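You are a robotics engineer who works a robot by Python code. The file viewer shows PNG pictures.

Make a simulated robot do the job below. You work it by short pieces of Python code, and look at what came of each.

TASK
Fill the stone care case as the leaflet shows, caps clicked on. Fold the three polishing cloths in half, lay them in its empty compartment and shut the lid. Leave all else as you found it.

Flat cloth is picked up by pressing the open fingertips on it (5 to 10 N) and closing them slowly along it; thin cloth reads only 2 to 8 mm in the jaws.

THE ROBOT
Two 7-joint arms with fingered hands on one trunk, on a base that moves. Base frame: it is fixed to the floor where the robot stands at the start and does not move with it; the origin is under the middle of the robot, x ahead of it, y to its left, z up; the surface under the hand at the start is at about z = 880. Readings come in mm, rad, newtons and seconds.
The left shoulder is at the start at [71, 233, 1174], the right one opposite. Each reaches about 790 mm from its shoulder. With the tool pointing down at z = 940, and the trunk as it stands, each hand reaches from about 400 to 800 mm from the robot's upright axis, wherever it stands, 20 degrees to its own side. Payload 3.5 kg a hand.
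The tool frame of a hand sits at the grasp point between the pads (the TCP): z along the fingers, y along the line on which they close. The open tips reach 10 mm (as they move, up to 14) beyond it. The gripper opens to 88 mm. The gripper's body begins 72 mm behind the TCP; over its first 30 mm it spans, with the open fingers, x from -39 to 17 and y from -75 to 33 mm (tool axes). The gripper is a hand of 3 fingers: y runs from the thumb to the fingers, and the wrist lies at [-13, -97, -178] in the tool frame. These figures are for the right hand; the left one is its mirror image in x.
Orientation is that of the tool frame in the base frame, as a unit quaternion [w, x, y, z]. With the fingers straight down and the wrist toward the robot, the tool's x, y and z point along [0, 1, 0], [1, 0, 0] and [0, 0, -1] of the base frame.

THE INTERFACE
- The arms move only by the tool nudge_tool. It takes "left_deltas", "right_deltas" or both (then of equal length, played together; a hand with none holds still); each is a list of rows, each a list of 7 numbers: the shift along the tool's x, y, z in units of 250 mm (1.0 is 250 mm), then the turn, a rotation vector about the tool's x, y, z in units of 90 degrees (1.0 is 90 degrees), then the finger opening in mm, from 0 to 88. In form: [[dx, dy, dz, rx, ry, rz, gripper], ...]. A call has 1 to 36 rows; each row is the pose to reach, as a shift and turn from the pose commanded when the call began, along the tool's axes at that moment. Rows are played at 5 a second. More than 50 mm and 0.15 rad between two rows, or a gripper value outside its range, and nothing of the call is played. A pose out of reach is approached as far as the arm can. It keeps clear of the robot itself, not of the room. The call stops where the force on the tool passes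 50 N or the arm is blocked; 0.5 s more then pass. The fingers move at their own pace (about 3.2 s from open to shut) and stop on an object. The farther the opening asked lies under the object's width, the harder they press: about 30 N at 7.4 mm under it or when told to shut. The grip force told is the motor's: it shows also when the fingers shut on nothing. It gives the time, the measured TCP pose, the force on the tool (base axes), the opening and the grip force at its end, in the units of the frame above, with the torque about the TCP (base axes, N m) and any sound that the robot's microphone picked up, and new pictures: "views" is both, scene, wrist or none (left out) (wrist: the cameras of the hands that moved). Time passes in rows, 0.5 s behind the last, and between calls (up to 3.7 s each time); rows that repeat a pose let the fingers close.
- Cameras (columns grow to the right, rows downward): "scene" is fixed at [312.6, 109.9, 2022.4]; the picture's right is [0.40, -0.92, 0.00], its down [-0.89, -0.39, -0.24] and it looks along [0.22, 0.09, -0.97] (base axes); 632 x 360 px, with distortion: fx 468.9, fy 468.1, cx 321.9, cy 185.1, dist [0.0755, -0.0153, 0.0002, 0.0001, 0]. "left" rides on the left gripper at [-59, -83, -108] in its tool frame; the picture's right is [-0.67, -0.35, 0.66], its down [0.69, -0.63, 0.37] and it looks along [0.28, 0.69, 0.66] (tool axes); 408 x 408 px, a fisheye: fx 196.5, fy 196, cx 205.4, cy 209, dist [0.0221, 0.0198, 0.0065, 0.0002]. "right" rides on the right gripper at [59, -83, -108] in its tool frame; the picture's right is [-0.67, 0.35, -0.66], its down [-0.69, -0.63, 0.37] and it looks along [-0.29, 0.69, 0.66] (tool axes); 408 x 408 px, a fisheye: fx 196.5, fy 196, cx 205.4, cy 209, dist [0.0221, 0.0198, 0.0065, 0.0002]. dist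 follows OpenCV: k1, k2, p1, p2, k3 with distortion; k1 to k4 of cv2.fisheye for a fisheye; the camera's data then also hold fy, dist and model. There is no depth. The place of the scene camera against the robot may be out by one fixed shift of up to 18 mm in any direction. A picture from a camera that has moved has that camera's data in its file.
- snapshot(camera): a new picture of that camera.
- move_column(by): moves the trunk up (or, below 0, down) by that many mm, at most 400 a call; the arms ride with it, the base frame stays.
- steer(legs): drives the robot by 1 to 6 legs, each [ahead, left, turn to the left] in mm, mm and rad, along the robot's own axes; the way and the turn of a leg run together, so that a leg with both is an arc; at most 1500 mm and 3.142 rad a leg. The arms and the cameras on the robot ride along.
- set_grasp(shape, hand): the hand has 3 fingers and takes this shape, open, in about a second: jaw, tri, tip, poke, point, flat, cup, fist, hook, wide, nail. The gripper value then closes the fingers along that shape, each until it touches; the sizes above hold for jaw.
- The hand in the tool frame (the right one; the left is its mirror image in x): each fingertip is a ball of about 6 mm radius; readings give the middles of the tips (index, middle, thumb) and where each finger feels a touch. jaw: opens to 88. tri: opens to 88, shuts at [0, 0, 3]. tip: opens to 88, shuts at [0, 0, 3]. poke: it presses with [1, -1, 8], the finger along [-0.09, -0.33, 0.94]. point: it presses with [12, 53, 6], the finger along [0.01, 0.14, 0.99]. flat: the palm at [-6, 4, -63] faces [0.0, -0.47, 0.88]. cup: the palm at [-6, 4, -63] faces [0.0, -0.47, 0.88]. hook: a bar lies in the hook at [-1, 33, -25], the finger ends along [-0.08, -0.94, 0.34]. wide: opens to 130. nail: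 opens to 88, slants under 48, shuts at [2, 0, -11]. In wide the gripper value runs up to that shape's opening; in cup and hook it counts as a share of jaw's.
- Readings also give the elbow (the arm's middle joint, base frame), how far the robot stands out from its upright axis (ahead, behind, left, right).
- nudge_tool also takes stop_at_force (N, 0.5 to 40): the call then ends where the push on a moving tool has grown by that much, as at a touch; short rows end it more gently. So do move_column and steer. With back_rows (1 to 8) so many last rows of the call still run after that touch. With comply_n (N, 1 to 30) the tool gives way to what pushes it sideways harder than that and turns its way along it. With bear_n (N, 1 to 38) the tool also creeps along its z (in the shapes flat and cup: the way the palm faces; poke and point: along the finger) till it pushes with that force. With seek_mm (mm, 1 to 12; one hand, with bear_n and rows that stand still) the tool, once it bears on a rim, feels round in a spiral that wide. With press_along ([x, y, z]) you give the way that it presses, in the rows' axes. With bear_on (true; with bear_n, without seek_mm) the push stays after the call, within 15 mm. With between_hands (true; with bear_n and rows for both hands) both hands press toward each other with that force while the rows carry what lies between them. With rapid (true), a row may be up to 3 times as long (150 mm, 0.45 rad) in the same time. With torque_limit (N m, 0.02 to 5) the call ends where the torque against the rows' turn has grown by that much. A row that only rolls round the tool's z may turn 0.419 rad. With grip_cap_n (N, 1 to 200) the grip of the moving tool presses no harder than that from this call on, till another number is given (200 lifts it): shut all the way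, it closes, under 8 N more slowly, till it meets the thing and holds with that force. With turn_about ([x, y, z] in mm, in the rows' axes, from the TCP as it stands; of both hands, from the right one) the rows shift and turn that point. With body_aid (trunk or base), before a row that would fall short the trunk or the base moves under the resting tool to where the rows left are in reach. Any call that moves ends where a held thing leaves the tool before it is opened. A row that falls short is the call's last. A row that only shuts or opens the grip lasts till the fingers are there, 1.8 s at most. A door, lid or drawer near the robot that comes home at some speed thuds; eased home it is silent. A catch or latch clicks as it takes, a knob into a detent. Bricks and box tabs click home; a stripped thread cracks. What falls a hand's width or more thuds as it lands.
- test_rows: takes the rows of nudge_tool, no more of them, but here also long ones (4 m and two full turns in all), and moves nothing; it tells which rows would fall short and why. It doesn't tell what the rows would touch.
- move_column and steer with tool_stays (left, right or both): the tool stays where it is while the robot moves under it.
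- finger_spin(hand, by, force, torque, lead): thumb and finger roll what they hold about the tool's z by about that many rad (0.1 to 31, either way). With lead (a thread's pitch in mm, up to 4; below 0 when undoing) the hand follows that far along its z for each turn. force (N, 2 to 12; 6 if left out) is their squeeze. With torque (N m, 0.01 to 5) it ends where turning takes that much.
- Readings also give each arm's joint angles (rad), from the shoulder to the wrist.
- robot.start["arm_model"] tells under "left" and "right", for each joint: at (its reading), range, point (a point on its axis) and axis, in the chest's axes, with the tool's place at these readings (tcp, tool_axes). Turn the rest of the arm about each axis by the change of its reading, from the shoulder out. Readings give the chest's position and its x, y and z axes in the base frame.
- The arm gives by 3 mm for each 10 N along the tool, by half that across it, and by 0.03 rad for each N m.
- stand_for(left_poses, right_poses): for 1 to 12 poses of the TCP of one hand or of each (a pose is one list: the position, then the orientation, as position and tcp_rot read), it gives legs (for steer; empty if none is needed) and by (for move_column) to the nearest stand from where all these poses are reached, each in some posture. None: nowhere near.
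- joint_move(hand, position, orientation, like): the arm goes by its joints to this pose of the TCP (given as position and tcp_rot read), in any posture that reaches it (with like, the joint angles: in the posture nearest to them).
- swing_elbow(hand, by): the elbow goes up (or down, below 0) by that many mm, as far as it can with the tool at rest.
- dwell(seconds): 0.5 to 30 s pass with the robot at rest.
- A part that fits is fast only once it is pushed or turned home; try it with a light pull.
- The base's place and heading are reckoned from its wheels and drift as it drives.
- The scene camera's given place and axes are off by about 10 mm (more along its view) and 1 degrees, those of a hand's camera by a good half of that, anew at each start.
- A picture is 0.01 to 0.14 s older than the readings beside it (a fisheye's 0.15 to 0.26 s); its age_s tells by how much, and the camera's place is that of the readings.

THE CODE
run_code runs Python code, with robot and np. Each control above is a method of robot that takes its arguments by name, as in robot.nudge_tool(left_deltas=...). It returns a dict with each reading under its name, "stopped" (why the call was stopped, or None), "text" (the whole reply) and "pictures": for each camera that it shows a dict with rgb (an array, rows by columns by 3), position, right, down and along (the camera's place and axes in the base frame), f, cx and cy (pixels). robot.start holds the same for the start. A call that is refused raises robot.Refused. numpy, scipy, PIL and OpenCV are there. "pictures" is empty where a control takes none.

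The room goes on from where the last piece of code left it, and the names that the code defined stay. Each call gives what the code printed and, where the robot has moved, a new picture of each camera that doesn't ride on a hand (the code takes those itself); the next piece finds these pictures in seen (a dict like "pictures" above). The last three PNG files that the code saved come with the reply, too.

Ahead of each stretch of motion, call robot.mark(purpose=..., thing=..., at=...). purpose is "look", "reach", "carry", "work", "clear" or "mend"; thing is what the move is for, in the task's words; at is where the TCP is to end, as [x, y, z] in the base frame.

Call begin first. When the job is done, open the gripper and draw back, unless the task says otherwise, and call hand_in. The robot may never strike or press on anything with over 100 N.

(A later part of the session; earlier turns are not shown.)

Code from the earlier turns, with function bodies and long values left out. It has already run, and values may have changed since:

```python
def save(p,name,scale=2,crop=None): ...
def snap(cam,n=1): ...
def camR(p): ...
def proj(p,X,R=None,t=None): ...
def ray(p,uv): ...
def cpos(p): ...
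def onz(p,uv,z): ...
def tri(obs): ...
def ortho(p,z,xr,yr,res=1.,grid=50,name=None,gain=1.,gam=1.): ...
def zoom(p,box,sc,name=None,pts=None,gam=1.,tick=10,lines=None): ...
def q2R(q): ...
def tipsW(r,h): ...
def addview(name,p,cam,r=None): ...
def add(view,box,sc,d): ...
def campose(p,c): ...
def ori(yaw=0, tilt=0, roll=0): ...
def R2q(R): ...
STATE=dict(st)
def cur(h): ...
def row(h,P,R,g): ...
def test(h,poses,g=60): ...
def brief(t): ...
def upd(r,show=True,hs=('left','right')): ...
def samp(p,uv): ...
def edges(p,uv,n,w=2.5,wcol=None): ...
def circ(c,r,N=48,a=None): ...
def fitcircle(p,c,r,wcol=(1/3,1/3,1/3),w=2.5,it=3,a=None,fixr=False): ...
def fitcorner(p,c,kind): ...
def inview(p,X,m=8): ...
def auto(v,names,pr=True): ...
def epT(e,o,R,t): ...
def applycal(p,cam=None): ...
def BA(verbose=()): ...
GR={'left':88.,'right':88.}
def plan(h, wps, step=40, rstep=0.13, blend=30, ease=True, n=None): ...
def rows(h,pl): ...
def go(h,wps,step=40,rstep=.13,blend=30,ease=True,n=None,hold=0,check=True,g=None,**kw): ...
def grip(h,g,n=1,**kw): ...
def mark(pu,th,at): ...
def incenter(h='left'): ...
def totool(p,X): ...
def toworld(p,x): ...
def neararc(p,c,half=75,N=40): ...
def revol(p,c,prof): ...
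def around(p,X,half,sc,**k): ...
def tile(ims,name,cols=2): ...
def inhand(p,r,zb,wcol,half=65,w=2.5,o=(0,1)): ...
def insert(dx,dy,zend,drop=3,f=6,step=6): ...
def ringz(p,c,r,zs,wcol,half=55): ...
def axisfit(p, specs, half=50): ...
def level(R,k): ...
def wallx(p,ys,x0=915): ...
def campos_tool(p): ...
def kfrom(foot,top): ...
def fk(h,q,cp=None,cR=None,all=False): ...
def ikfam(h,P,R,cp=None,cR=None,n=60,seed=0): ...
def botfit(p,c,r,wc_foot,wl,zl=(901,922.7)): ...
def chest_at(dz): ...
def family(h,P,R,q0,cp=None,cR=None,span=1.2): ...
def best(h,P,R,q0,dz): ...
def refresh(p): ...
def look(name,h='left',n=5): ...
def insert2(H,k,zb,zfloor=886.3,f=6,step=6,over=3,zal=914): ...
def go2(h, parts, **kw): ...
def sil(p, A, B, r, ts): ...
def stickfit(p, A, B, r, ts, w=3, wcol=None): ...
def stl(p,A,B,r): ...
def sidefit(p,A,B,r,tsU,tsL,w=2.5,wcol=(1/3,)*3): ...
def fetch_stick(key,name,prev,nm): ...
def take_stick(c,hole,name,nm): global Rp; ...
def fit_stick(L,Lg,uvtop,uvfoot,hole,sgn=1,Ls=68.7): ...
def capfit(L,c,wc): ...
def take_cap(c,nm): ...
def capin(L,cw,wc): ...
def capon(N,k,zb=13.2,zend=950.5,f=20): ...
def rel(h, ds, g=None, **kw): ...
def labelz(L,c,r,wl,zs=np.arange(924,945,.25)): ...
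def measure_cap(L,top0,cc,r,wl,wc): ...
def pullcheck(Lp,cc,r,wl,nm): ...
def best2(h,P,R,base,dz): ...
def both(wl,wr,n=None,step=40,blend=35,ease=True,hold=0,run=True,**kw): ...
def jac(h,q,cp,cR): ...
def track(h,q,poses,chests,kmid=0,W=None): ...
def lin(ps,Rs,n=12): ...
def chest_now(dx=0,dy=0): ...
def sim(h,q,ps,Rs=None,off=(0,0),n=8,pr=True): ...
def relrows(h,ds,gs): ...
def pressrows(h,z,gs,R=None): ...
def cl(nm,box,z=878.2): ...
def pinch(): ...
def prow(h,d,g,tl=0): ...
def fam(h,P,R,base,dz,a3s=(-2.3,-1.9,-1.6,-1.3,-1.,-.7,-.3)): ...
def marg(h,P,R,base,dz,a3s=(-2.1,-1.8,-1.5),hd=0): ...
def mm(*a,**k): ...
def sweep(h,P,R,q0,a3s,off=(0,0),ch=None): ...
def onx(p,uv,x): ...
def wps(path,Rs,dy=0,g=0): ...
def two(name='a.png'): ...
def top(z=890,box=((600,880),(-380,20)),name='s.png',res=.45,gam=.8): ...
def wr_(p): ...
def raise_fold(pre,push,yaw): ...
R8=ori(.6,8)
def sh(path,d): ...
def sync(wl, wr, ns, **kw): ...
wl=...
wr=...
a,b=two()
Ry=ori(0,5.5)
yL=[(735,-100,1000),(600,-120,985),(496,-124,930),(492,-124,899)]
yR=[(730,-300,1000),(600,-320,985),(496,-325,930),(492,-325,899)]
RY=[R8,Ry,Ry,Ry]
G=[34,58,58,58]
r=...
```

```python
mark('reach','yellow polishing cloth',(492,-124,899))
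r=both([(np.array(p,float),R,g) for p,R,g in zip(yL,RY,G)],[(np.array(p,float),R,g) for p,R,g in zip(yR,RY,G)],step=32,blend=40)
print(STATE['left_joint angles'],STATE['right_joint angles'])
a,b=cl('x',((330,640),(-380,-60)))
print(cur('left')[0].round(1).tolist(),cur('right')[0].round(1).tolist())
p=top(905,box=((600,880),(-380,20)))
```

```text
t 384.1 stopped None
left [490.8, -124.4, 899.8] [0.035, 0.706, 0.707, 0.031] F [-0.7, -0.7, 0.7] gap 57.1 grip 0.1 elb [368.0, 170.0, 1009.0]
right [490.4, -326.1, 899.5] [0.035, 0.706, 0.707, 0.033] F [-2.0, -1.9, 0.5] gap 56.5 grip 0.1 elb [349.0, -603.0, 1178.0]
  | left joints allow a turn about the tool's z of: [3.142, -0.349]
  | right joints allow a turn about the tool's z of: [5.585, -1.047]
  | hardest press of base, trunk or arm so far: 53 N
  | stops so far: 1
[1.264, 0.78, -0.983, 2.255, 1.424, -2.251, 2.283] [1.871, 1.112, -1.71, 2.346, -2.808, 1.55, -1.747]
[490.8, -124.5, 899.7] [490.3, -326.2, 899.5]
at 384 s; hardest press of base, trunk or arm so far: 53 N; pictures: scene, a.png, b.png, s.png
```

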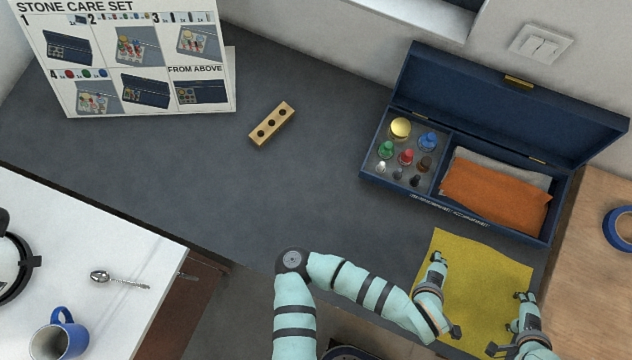

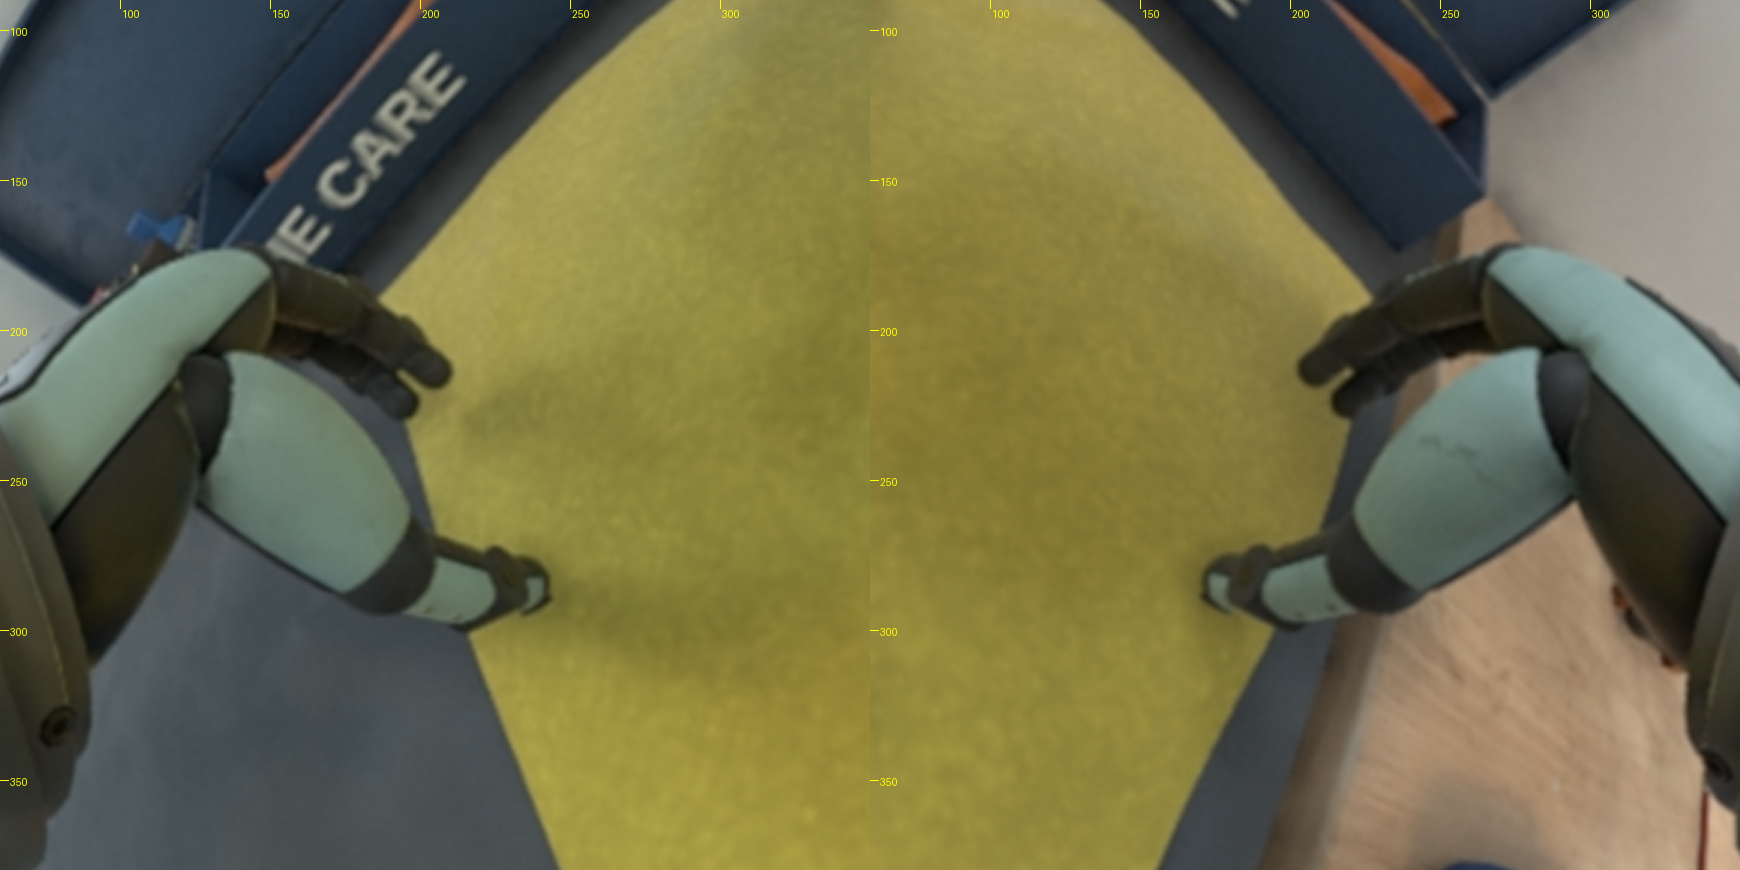

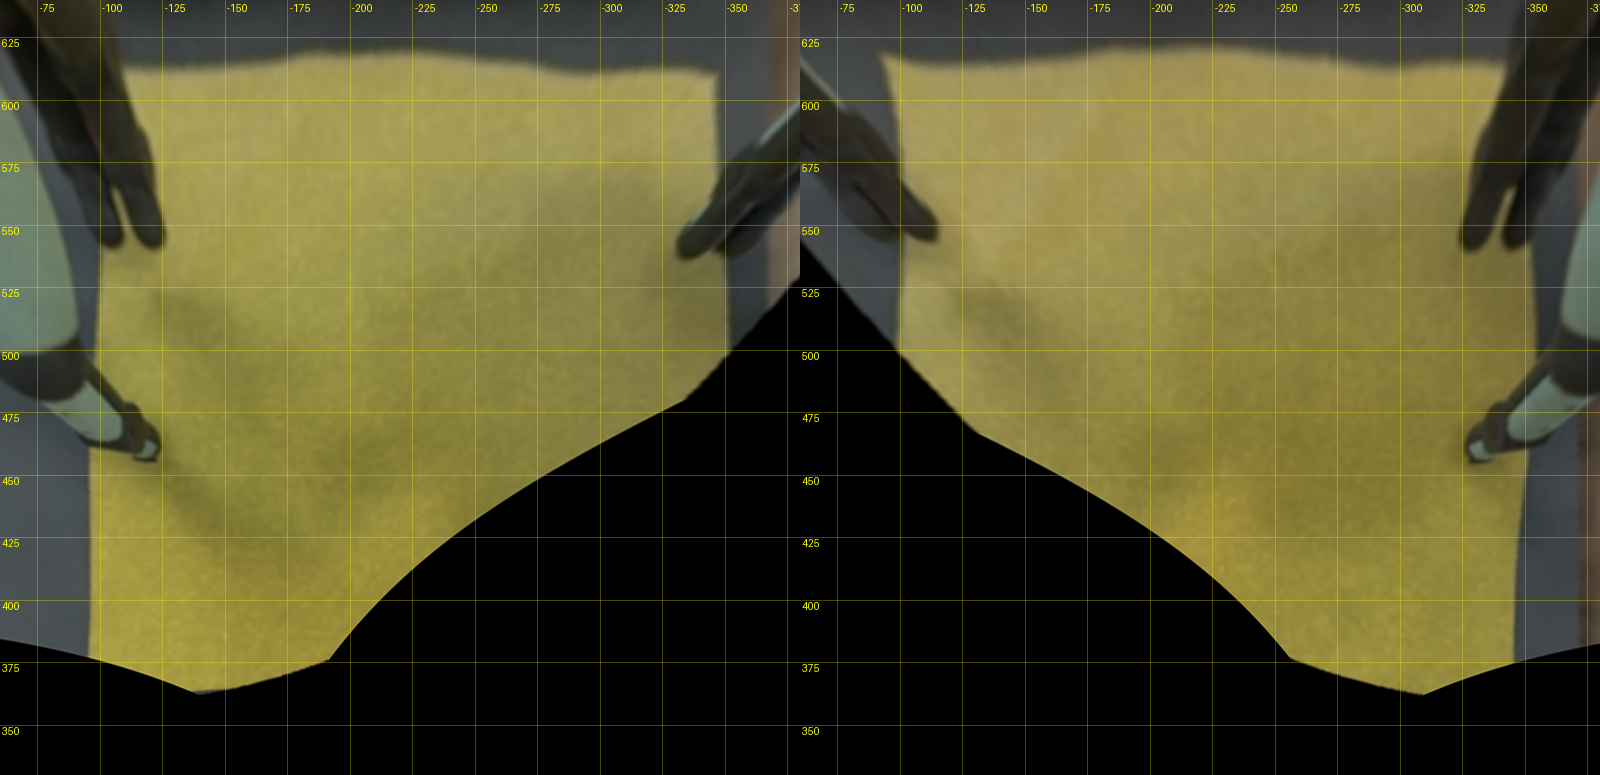

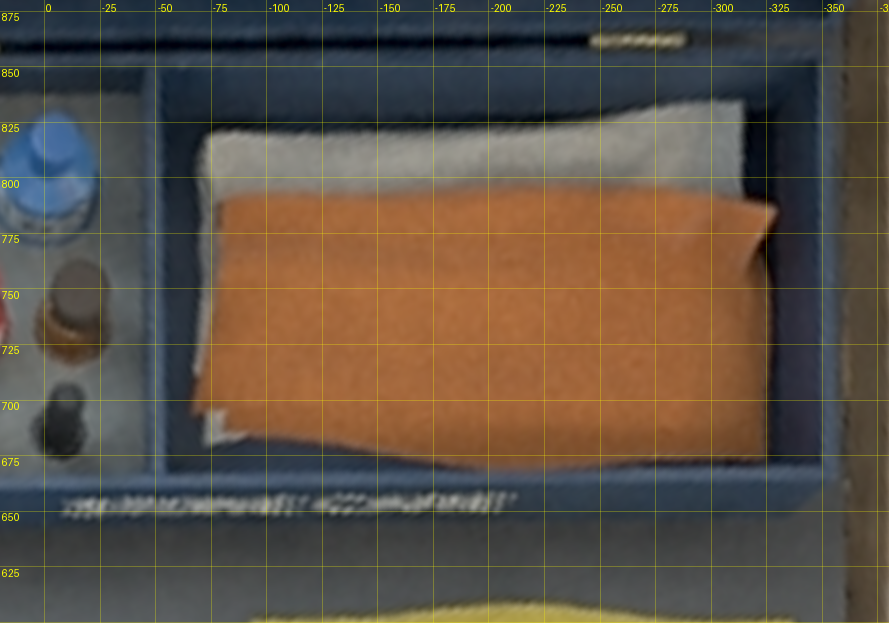

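```python
mark('work','yellow polishing cloth',(503,-124,891))
r=both([((493.5,-124,893.3),Ry,58)],[((492,-326,893.3),Ry,58)],n=2,ease=False)
def raise_fold(pre,push,yaw,n0=3):
    u=np.array([np.cos(np.radians(yaw)),np.sin(np.radians(yaw)),0])
    sq=[58]*n0+[53,49,45,41,37,33,29,25,21,17,17]
    fr=np.r_[[0]*n0,np.linspace(.1,1,10),1]
    out={}
    for h,p0,p1 in zip(('left','right'),pre,push):
        out[h+'_deltas']=relrows(h,[u*(p0+p1*f)-[0,0,f*1.] for f in fr],sq)
    t=robot.test_rows(**out)['text']
    if not t.startswith('every row'): print('NOT RUN',t);return
    r=upd(robot.nudge_tool(**out,bear_n=6));GR['left']=GR['right']=17
    print({k:v for k,v in r.items() if 'fingertips' in k});return r
if r is not None and r['stopped'] is None: r=raise_fold((0,0),(8,8),0)
a,b=cl('x',((330,640),(-380,-60)))
print(cur('left')[0].round(1).tolist(),cur('right')[0].round(1).tolist())
```

```text
t 385.0 stopped None
left [493.6, -124.1, 893.8] [0.035, 0.709, 0.704, 0.034] F [-0.3, -0.7, 3.4] gap 57.3 grip 0.0 elb [366.0, 171.0, 1004.0]
right [492.3, -325.6, 894.1] [0.035, 0.706, 0.707, 0.033] F [-1.5, -3.2, 4.9] gap 56.5 grip 0.0 elb [351.0, -602.0, 1175.0]
  | left joints allow a turn about the tool's z of: [3.142, -0.349]
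  | right joints allow a turn about the tool's z of: [5.585, -1.047]
  | hardest press of base, trunk or arm so far: 53 N
  | stops so far: 1
t 390.3 stopped None
left [502.6, -124.1, 891.3] [0.036, 0.708, 0.704, 0.034] F [1.7, -0.8, 4.8] gap 17.0 grip 0.0 elb [365.0, 170.0, 1001.0]
right [501.4, -325.3, 892.6] [0.035, 0.706, 0.707, 0.033] F [-1.4, -1.8, 8.9] gap 15.3 grip 0.0 elb [352.0, -601.0, 1172.0]
  | left joints allow a turn about the tool's z of: [3.142, -0.349]
  | right joints allow a turn about the tool's z of: [5.585, -1.047]
  | hardest press of base, trunk or arm so far: 53 N
  | stops so far: 1
{'left_fingertips': [[-5.2, 13.9, 3.0], [9.0, 14.7, 3.6], [-0.3, -12.1, 2.2]], 'right_fingertips': [[5.1, 15.0, 3.0], [-9.1, 14.6, 3.8], [0.6, -12.9, 1.7]]}
[502.5, -124.3, 891.3] [501.4, -325.3, 892.6]
at 390 s; hardest press of base, trunk or arm so far: 53 N; pictures: scene, a.png, b.png
```

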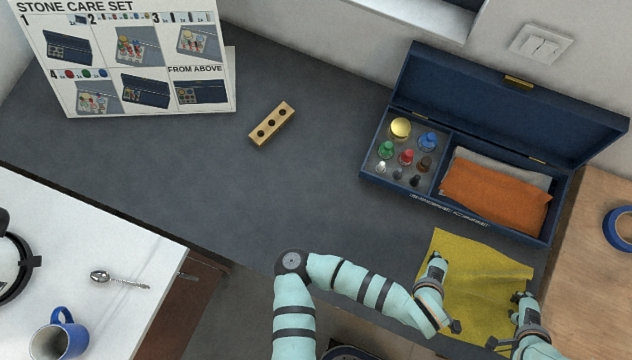

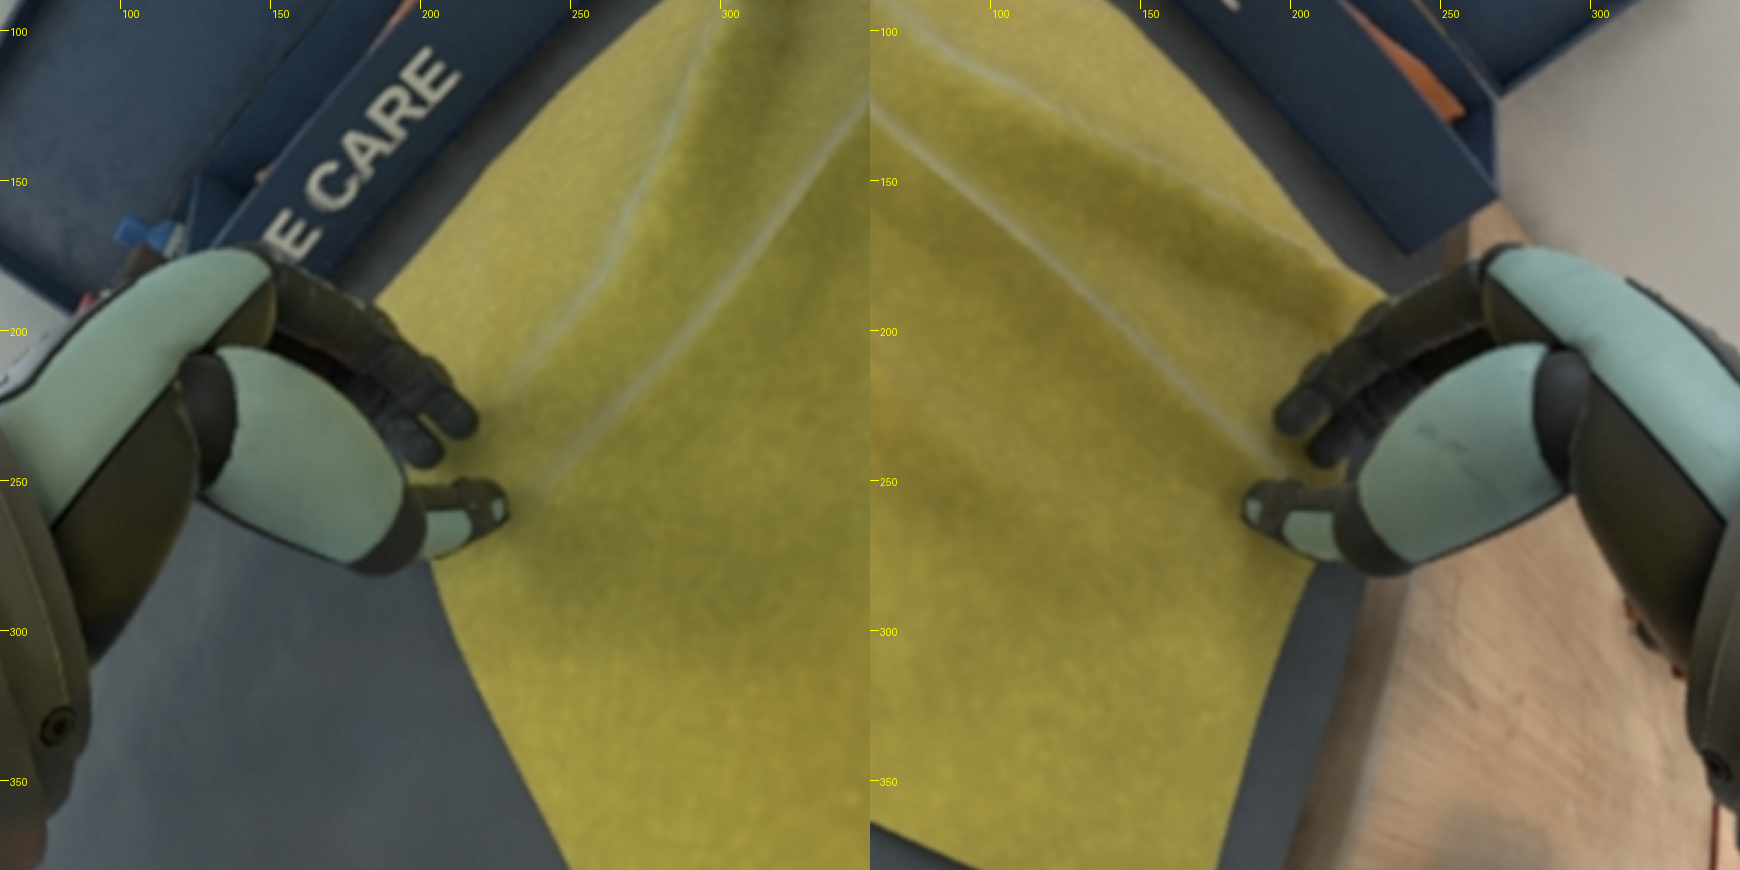

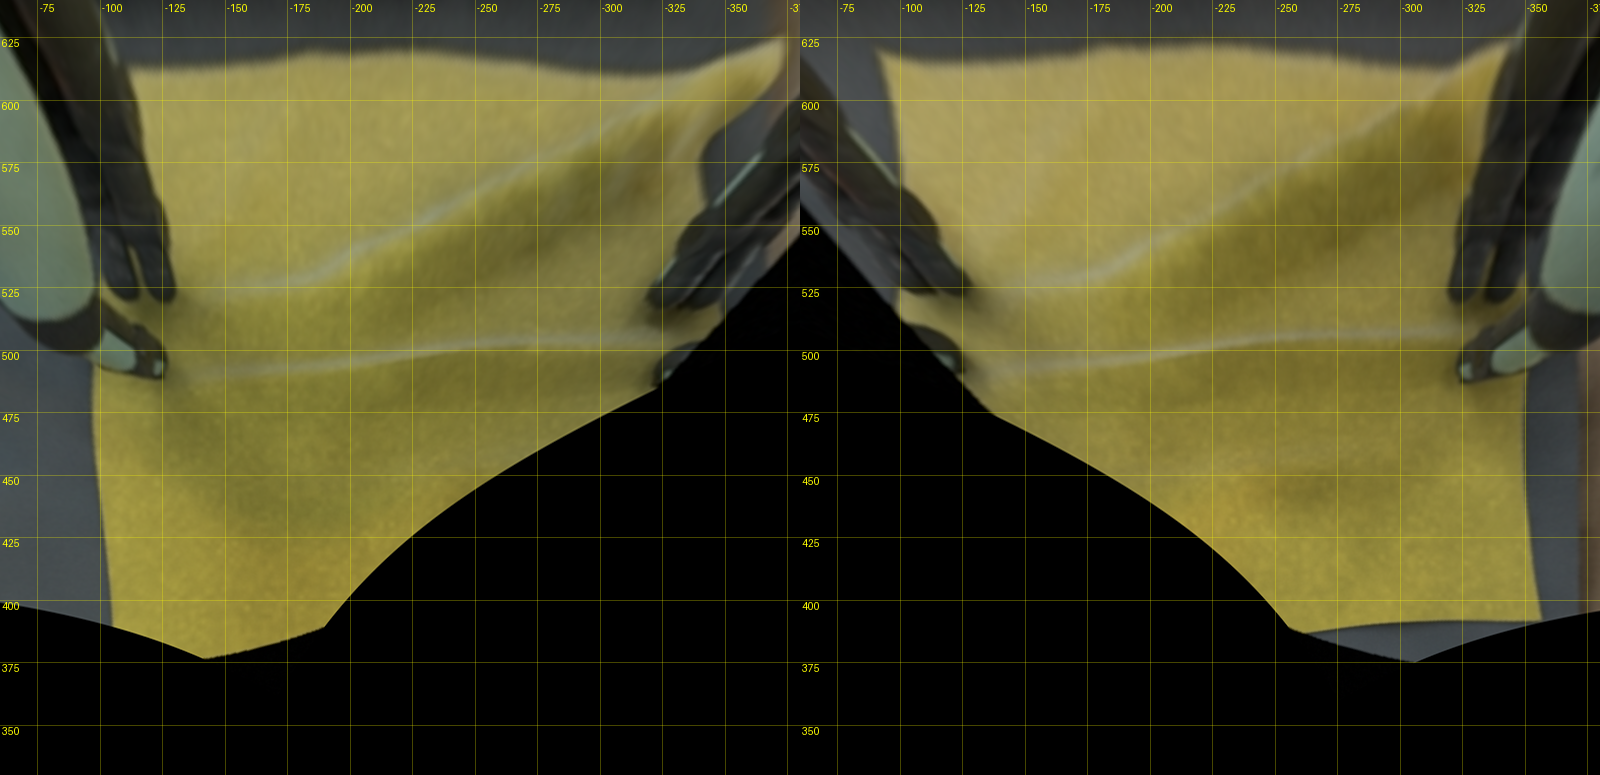

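```python
p=top(879,box=((330,640),(-380,-60)),res=.4,gam=1)
print(STATE['right_joint angles'])
print(brief(test('right',[((513,-325,908),ori(0,-6)),((513,-325,894),ori(0,-6)),((489,-325,894),ori(0,-6))],30)))
print(brief(test('left',[((483,-124,908),ori(0,8)),((483,-124,894),ori(0,8)),((508,-124,894),ori(0,8))],30)))
```

```text
[1.85, 1.098, -1.71, 2.3, -2.812, 1.518, -1.752]
every row is in reach
every row is in reach
at 390 s; hardest press of base, trunk or arm so far: 53 N; pictures: scene, s.png
```

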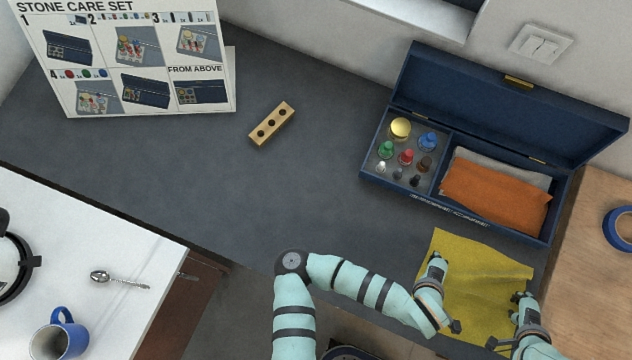

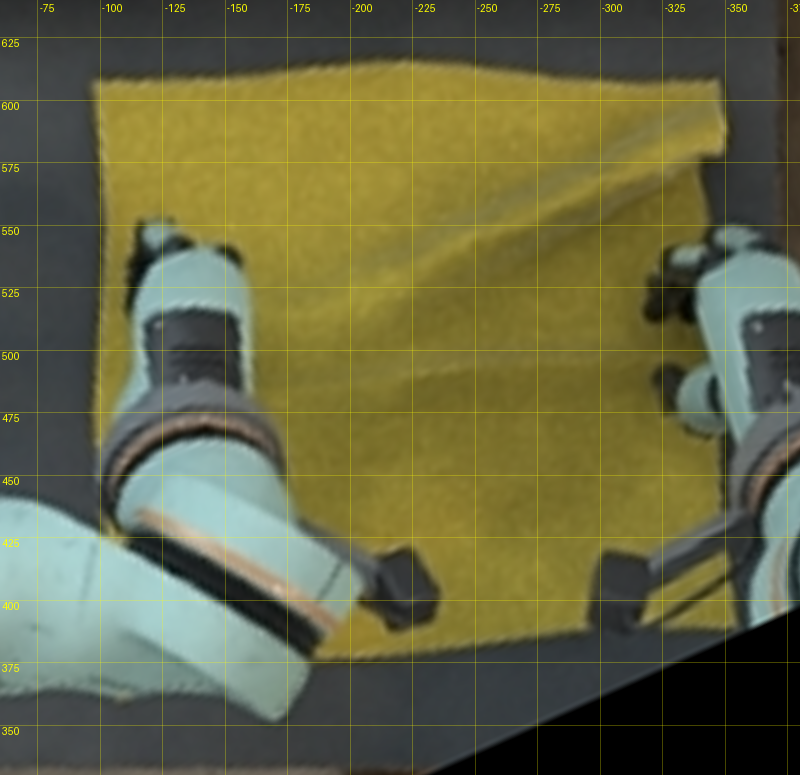

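```python
mark('mend','yellow polishing cloth',(511,-124,893))
pl,_=cur('left');pr,_=cur('right')
Ta,Tb=ori(0,8),ori(0,-6)
r=sync([(pl+[0,0,12],Ry,30),((481,-124,905),Ta,30),((481,-124,893.8),Ta,30)],[(pr+[0,0,12],Ry,30),((513,-325,906),Tb,30),((513,-325,894.5),Tb,30)],[1,3,2])
if r is not None and r['stopped'] is None:
    fr=np.r_[[0]*3,np.linspace(1/6,1,6)]
    r=upd(robot.nudge_tool(left_deltas=relrows('left',[(29*f,0,0) for f in fr],[30]*len(fr)),right_deltas=relrows('right',[(-24*f,0,0) for f in fr],[30]*len(fr)),bear_n=5))
    print({k:v for k,v in r.items() if 'fingertips' in k})
a,b=cl('x',((330,640),(-380,-60)))
print(cur('left')[0].round(1).tolist(),cur('right')[0].round(1).tolist())
```

```text
t 392.0 stopped None
left [479.8, -123.3, 893.8] [0.044, 0.705, 0.706, 0.047] F [-0.8, 0.1, 4.7] gap 29.6 grip 0.1 elb [366.0, 171.0, 1005.0]
right [512.7, -325.4, 893.6] [-0.036, 0.707, 0.705, -0.035] F [-0.5, -4.6, 6.0] gap 31.5 grip 0.0 elb [353.0, -599.0, 1174.0]
  | left joints allow a turn about the tool's z of: [4.538, -0.349]
  | right joints allow a turn about the tool's z of: [5.76, -0.873]
  | hardest press of base, trunk or arm so far: 53 N
  | stops so far: 1
t 394.3 stopped None
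left [508.6, -123.9, 893.8] [0.046, 0.706, 0.705, 0.047] F [-3.7, -0.2, 4.5] gap 30.7 grip 0.1 elb [366.0, 170.0, 1003.0]
right [488.3, -325.4, 892.8] [-0.037, 0.708, 0.704, -0.036] F [-0.3, -1.4, 2.6] gap 24.8 grip 1.0 elb [349.0, -603.0, 1177.0]
  | left joints allow a turn about the tool's z of: [5.585, -0.349]
  | right joints allow a turn about the tool's z of: [5.585, -0.873]
  | hardest press of base, trunk or arm so far: 53 N
  | stops so far: 1
{'left_fingertips': [[-5.2, 20.6, 3.0], [9.1, 20.4, 3.1], [-0.2, -22.8, 3.2]], 'right_fingertips': [[4.8, 19.0, 3.5], [-10.0, 16.7, 2.9], [0.7, -15.6, 1.7]]}
[508.7, -124.1, 893.6] [488.6, -325.6, 892.9]
at 395 s; hardest press of base, trunk or arm so far: 53 N; pictures: scene, a.png, b.png
```

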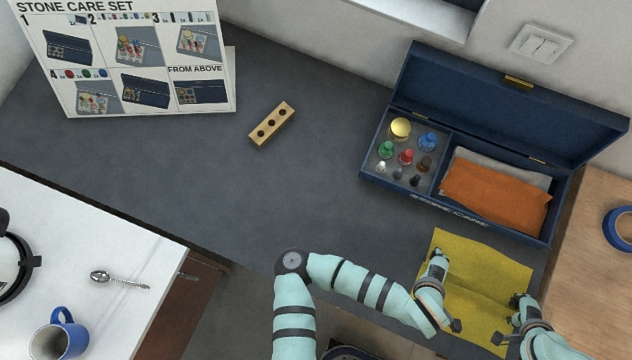

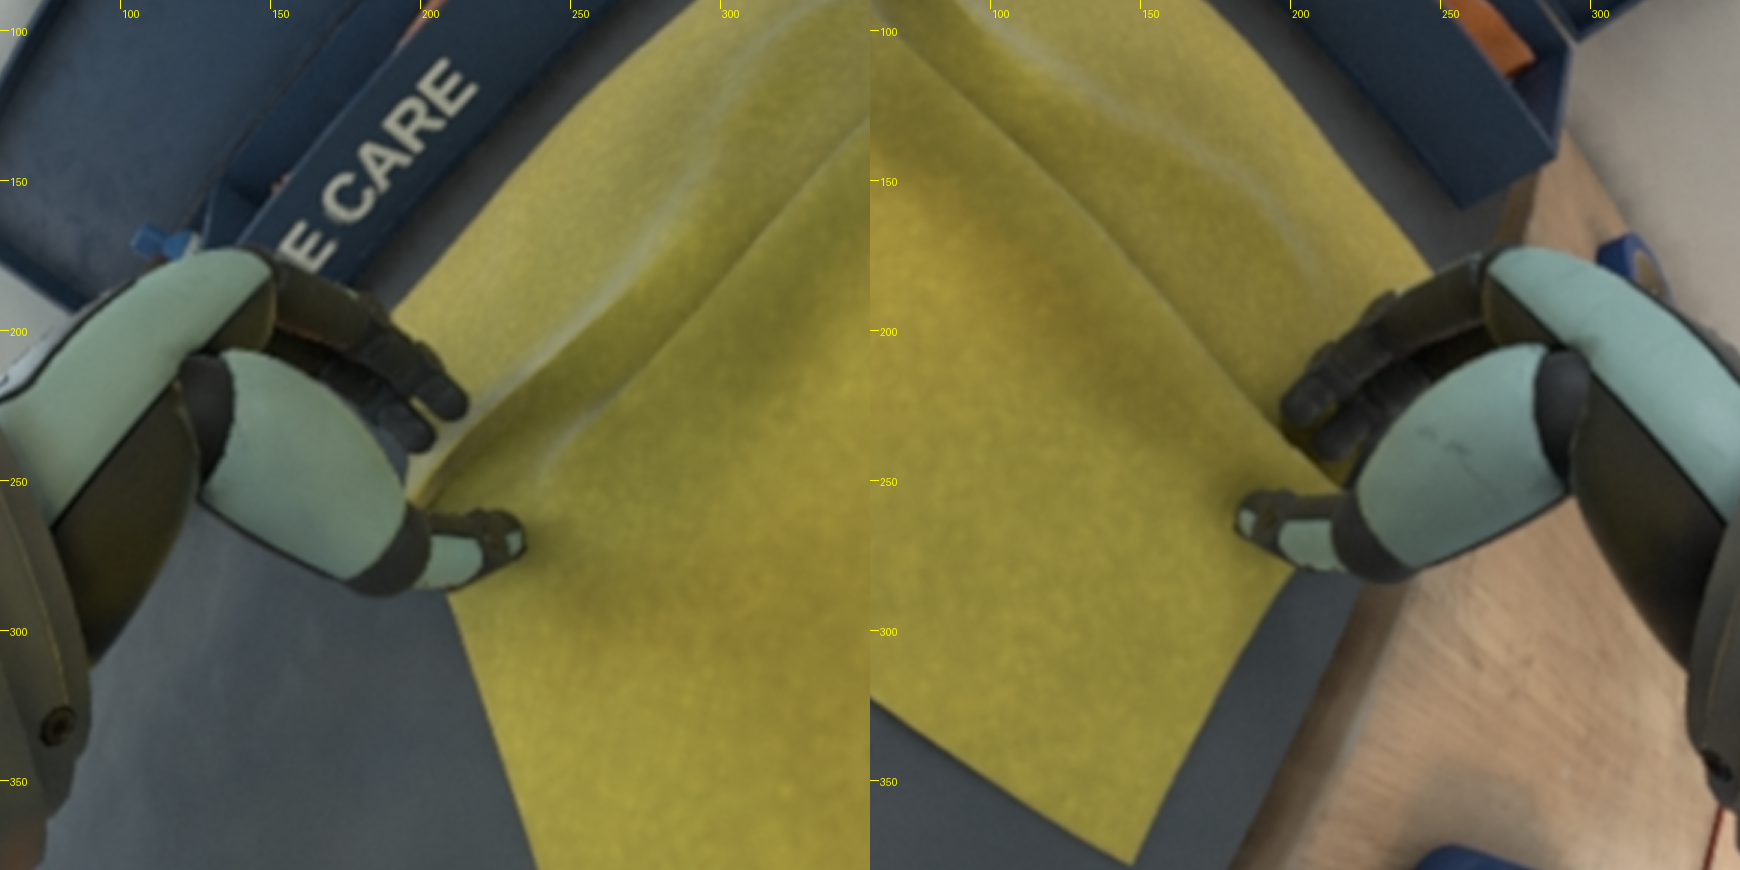

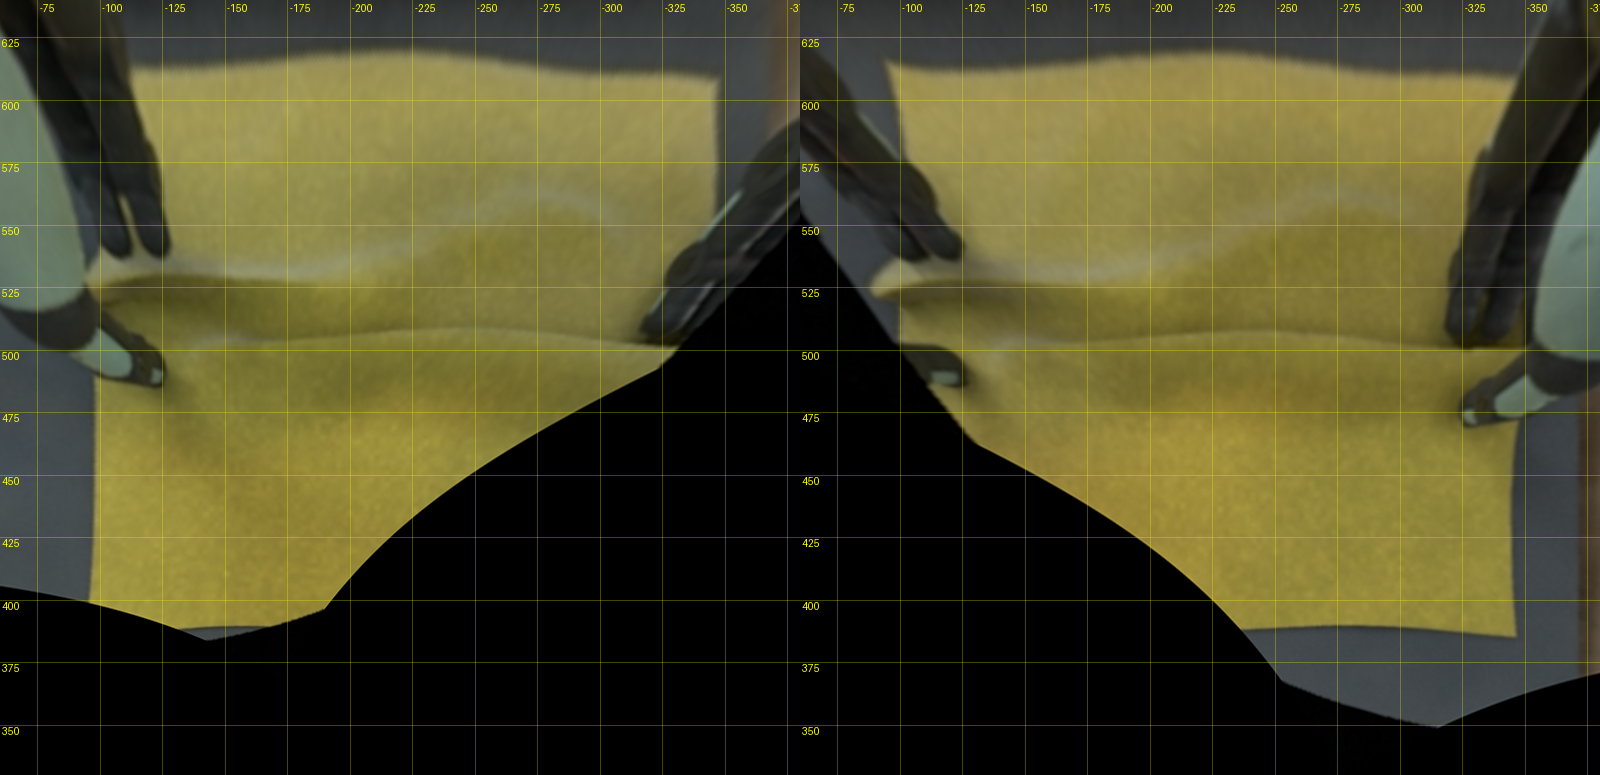

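```python
mark('mend','yellow polishing cloth',(486,-124,893))
pl,_=cur('left')
pts=[(pl+[0,0,14],Ta),(pl+[-3,0,24],ori(0,2)),((497,-124,914),ori(0,-4)),((496,-124,903),Tb),((496,-124,894),Tb)]
rw=[row('left',P,R,34) for P,R in pts]
t=robot.test_rows(left_deltas=rw)['text'];print(brief(t))
if t.startswith('every row'):
    r=upd(robot.nudge_tool(left_deltas=rw),hs=('left',));GR['left']=34
    if r['stopped'] is None:
        fr=np.r_[[0]*2,np.linspace(1/3,1,3)]
        r=upd(robot.nudge_tool(left_deltas=relrows('left',[(-11*f,0,0) for f in fr],[34]*len(fr)),bear_n=4),hs=('left',))
        print({k:v for k,v in r.items() if 'fingertips' in k})
a,b=cl('x',((330,640),(-380,-60)))
print(cur('left')[0].round(1).tolist(),cur('right')[0].round(1).tolist())
```

```text
every row is in reach
t 396.1 stopped None
left [495.8, -123.4, 894.4] [-0.036, 0.706, 0.706, -0.034] F [-0.7, -0.2, 2.0] gap 33.8 grip 0.0 elb [374.0, 167.0, 1022.0]
  | left joints allow a turn about the tool's z of: [2.618, -1.396]
  | hardest press of base, trunk or arm so far: 53 N
  | stops so far: 1
t 397.6 stopped None
left [486.3, -123.9, 894.9] [-0.035, 0.707, 0.706, -0.034] F [1.5, -1.2, 3.7] gap 35.5 grip 0.1 elb [374.0, 169.0, 1025.0]
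  | left joints allow a turn about the tool's z of: [2.618, -1.396]
  | hardest press of base, trunk or arm so far: 53 N
  | stops so far: 1
{'left_fingertips': [[-5.0, 23.0, 3.0], [8.4, 24.8, 4.5], [-0.6, -23.9, 1.9]], 'right_fingertips': [[4.8, 19.0, 3.5], [-9.6, 16.3, 2.8], [0.0, -17.8, 1.9]]}
[486.1, -124.1, 894.6] [489.0, -325.4, 893.3]
at 398 s; hardest press of base, trunk or arm so far: 53 N; pictures: scene, a.png, b.png
```

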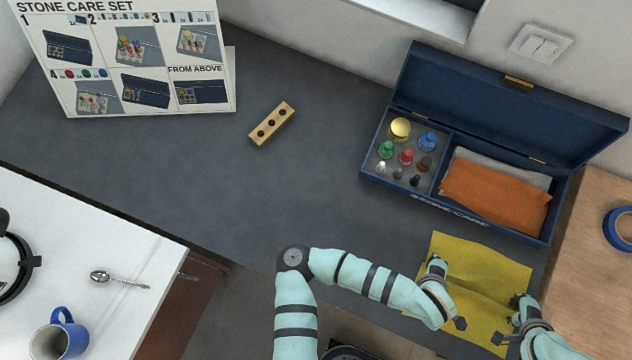

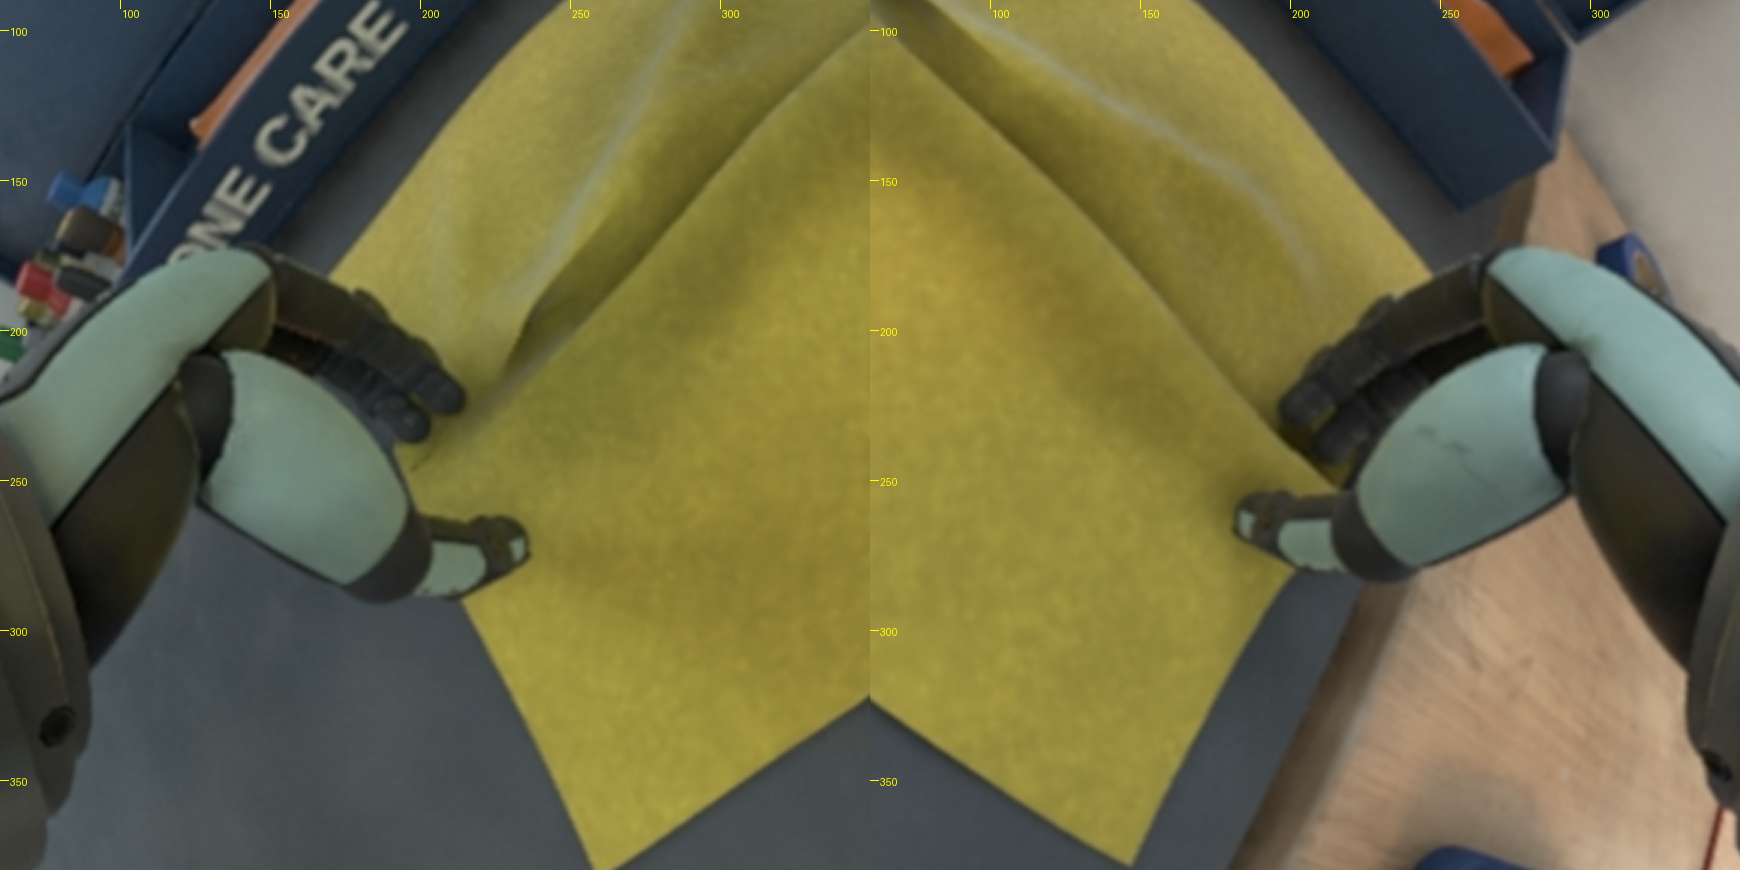

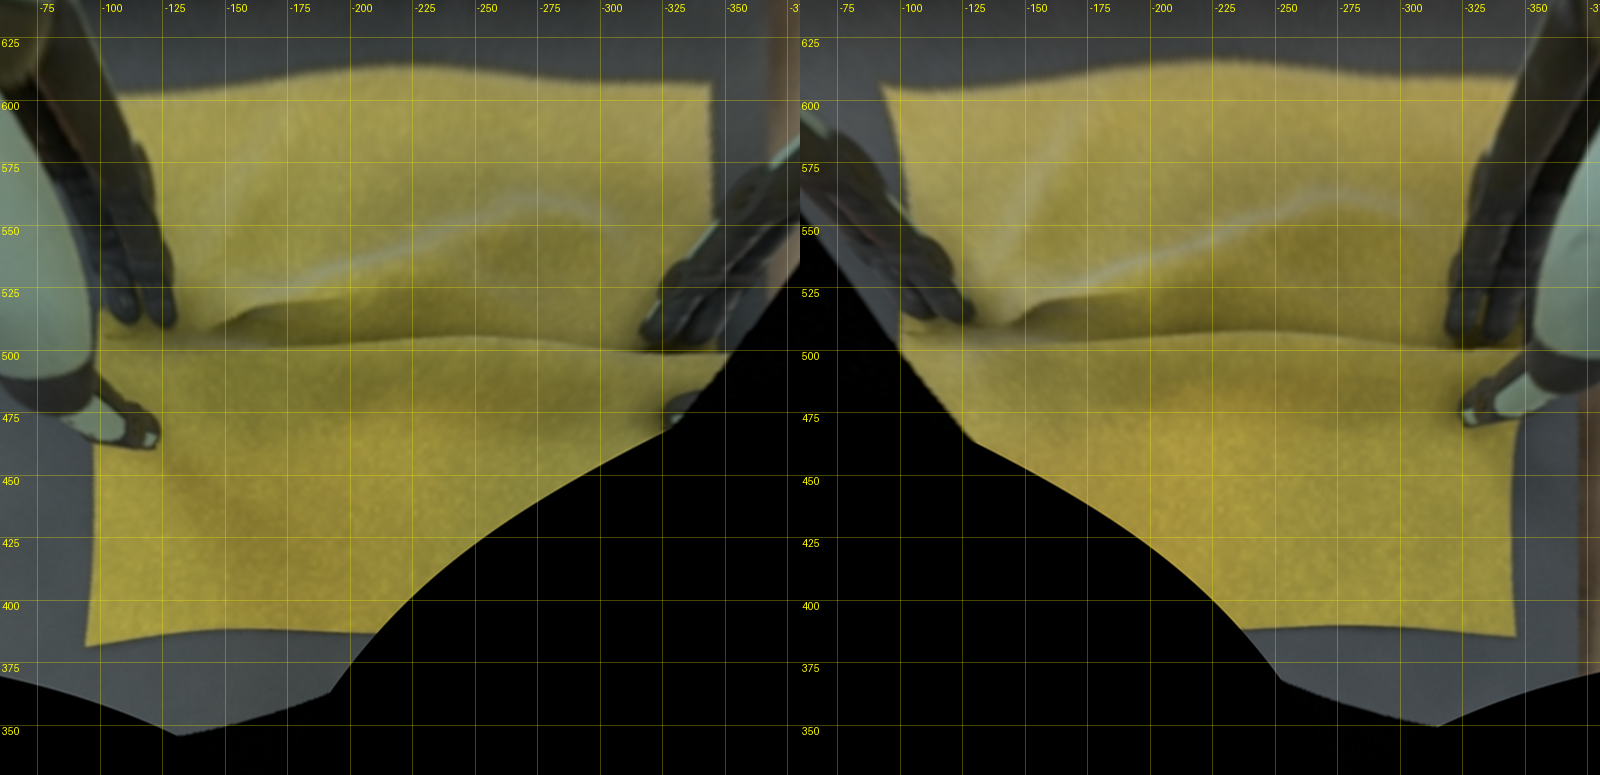

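```python
mark('work','yellow polishing cloth',(486,-124,892))
sq=[34,30,26,22,18,15,15]
rl=[prow('left',(0,0,-.15*i),g,min(i,5)*.4) for i,g in enumerate(sq)]
r=upd(robot.nudge_tool(left_deltas=rl,bear_n=5));GR['left']=15
print({k:v for k,v in r.items() if 'fingertips' in k})
a,b=cl('x',((330,640),(-380,-60)))
print(cur('left')[0].round(1).tolist(),cur('right')[0].round(1).tolist())
```

```text
t 399.7 stopped None
left [485.0, -123.7, 891.5] [-0.027, 0.707, 0.706, -0.023] F [-0.8, -0.1, 3.3] gap 16.0 grip 0.2 elb [372.0, 169.0, 1022.0]
right [488.6, -325.3, 893.3] [-0.037, 0.708, 0.704, -0.034] F [-1.9, -1.5, 3.4] gap 21.8 grip 0.7 elb [349.0, -603.0, 1177.0]
  | left joints allow a turn about the tool's z of: [2.618, -0.524]
  | hardest press of base, trunk or arm so far: 53 N
  | stops so far: 1
{'left_fingertips': [[-5.0, 11.8, 2.7], [8.9, 14.2, 2.1], [-1.0, -14.2, 1.7]], 'right_fingertips': [[4.8, 19.0, 3.5], [-9.6, 16.3, 2.8], [0.0, -17.8, 1.9]]}
[485.0, -123.9, 891.2] [488.9, -325.5, 893.3]
at 400 s; hardest press of base, trunk or arm so far: 53 N; pictures: scene, a.png, b.png
```

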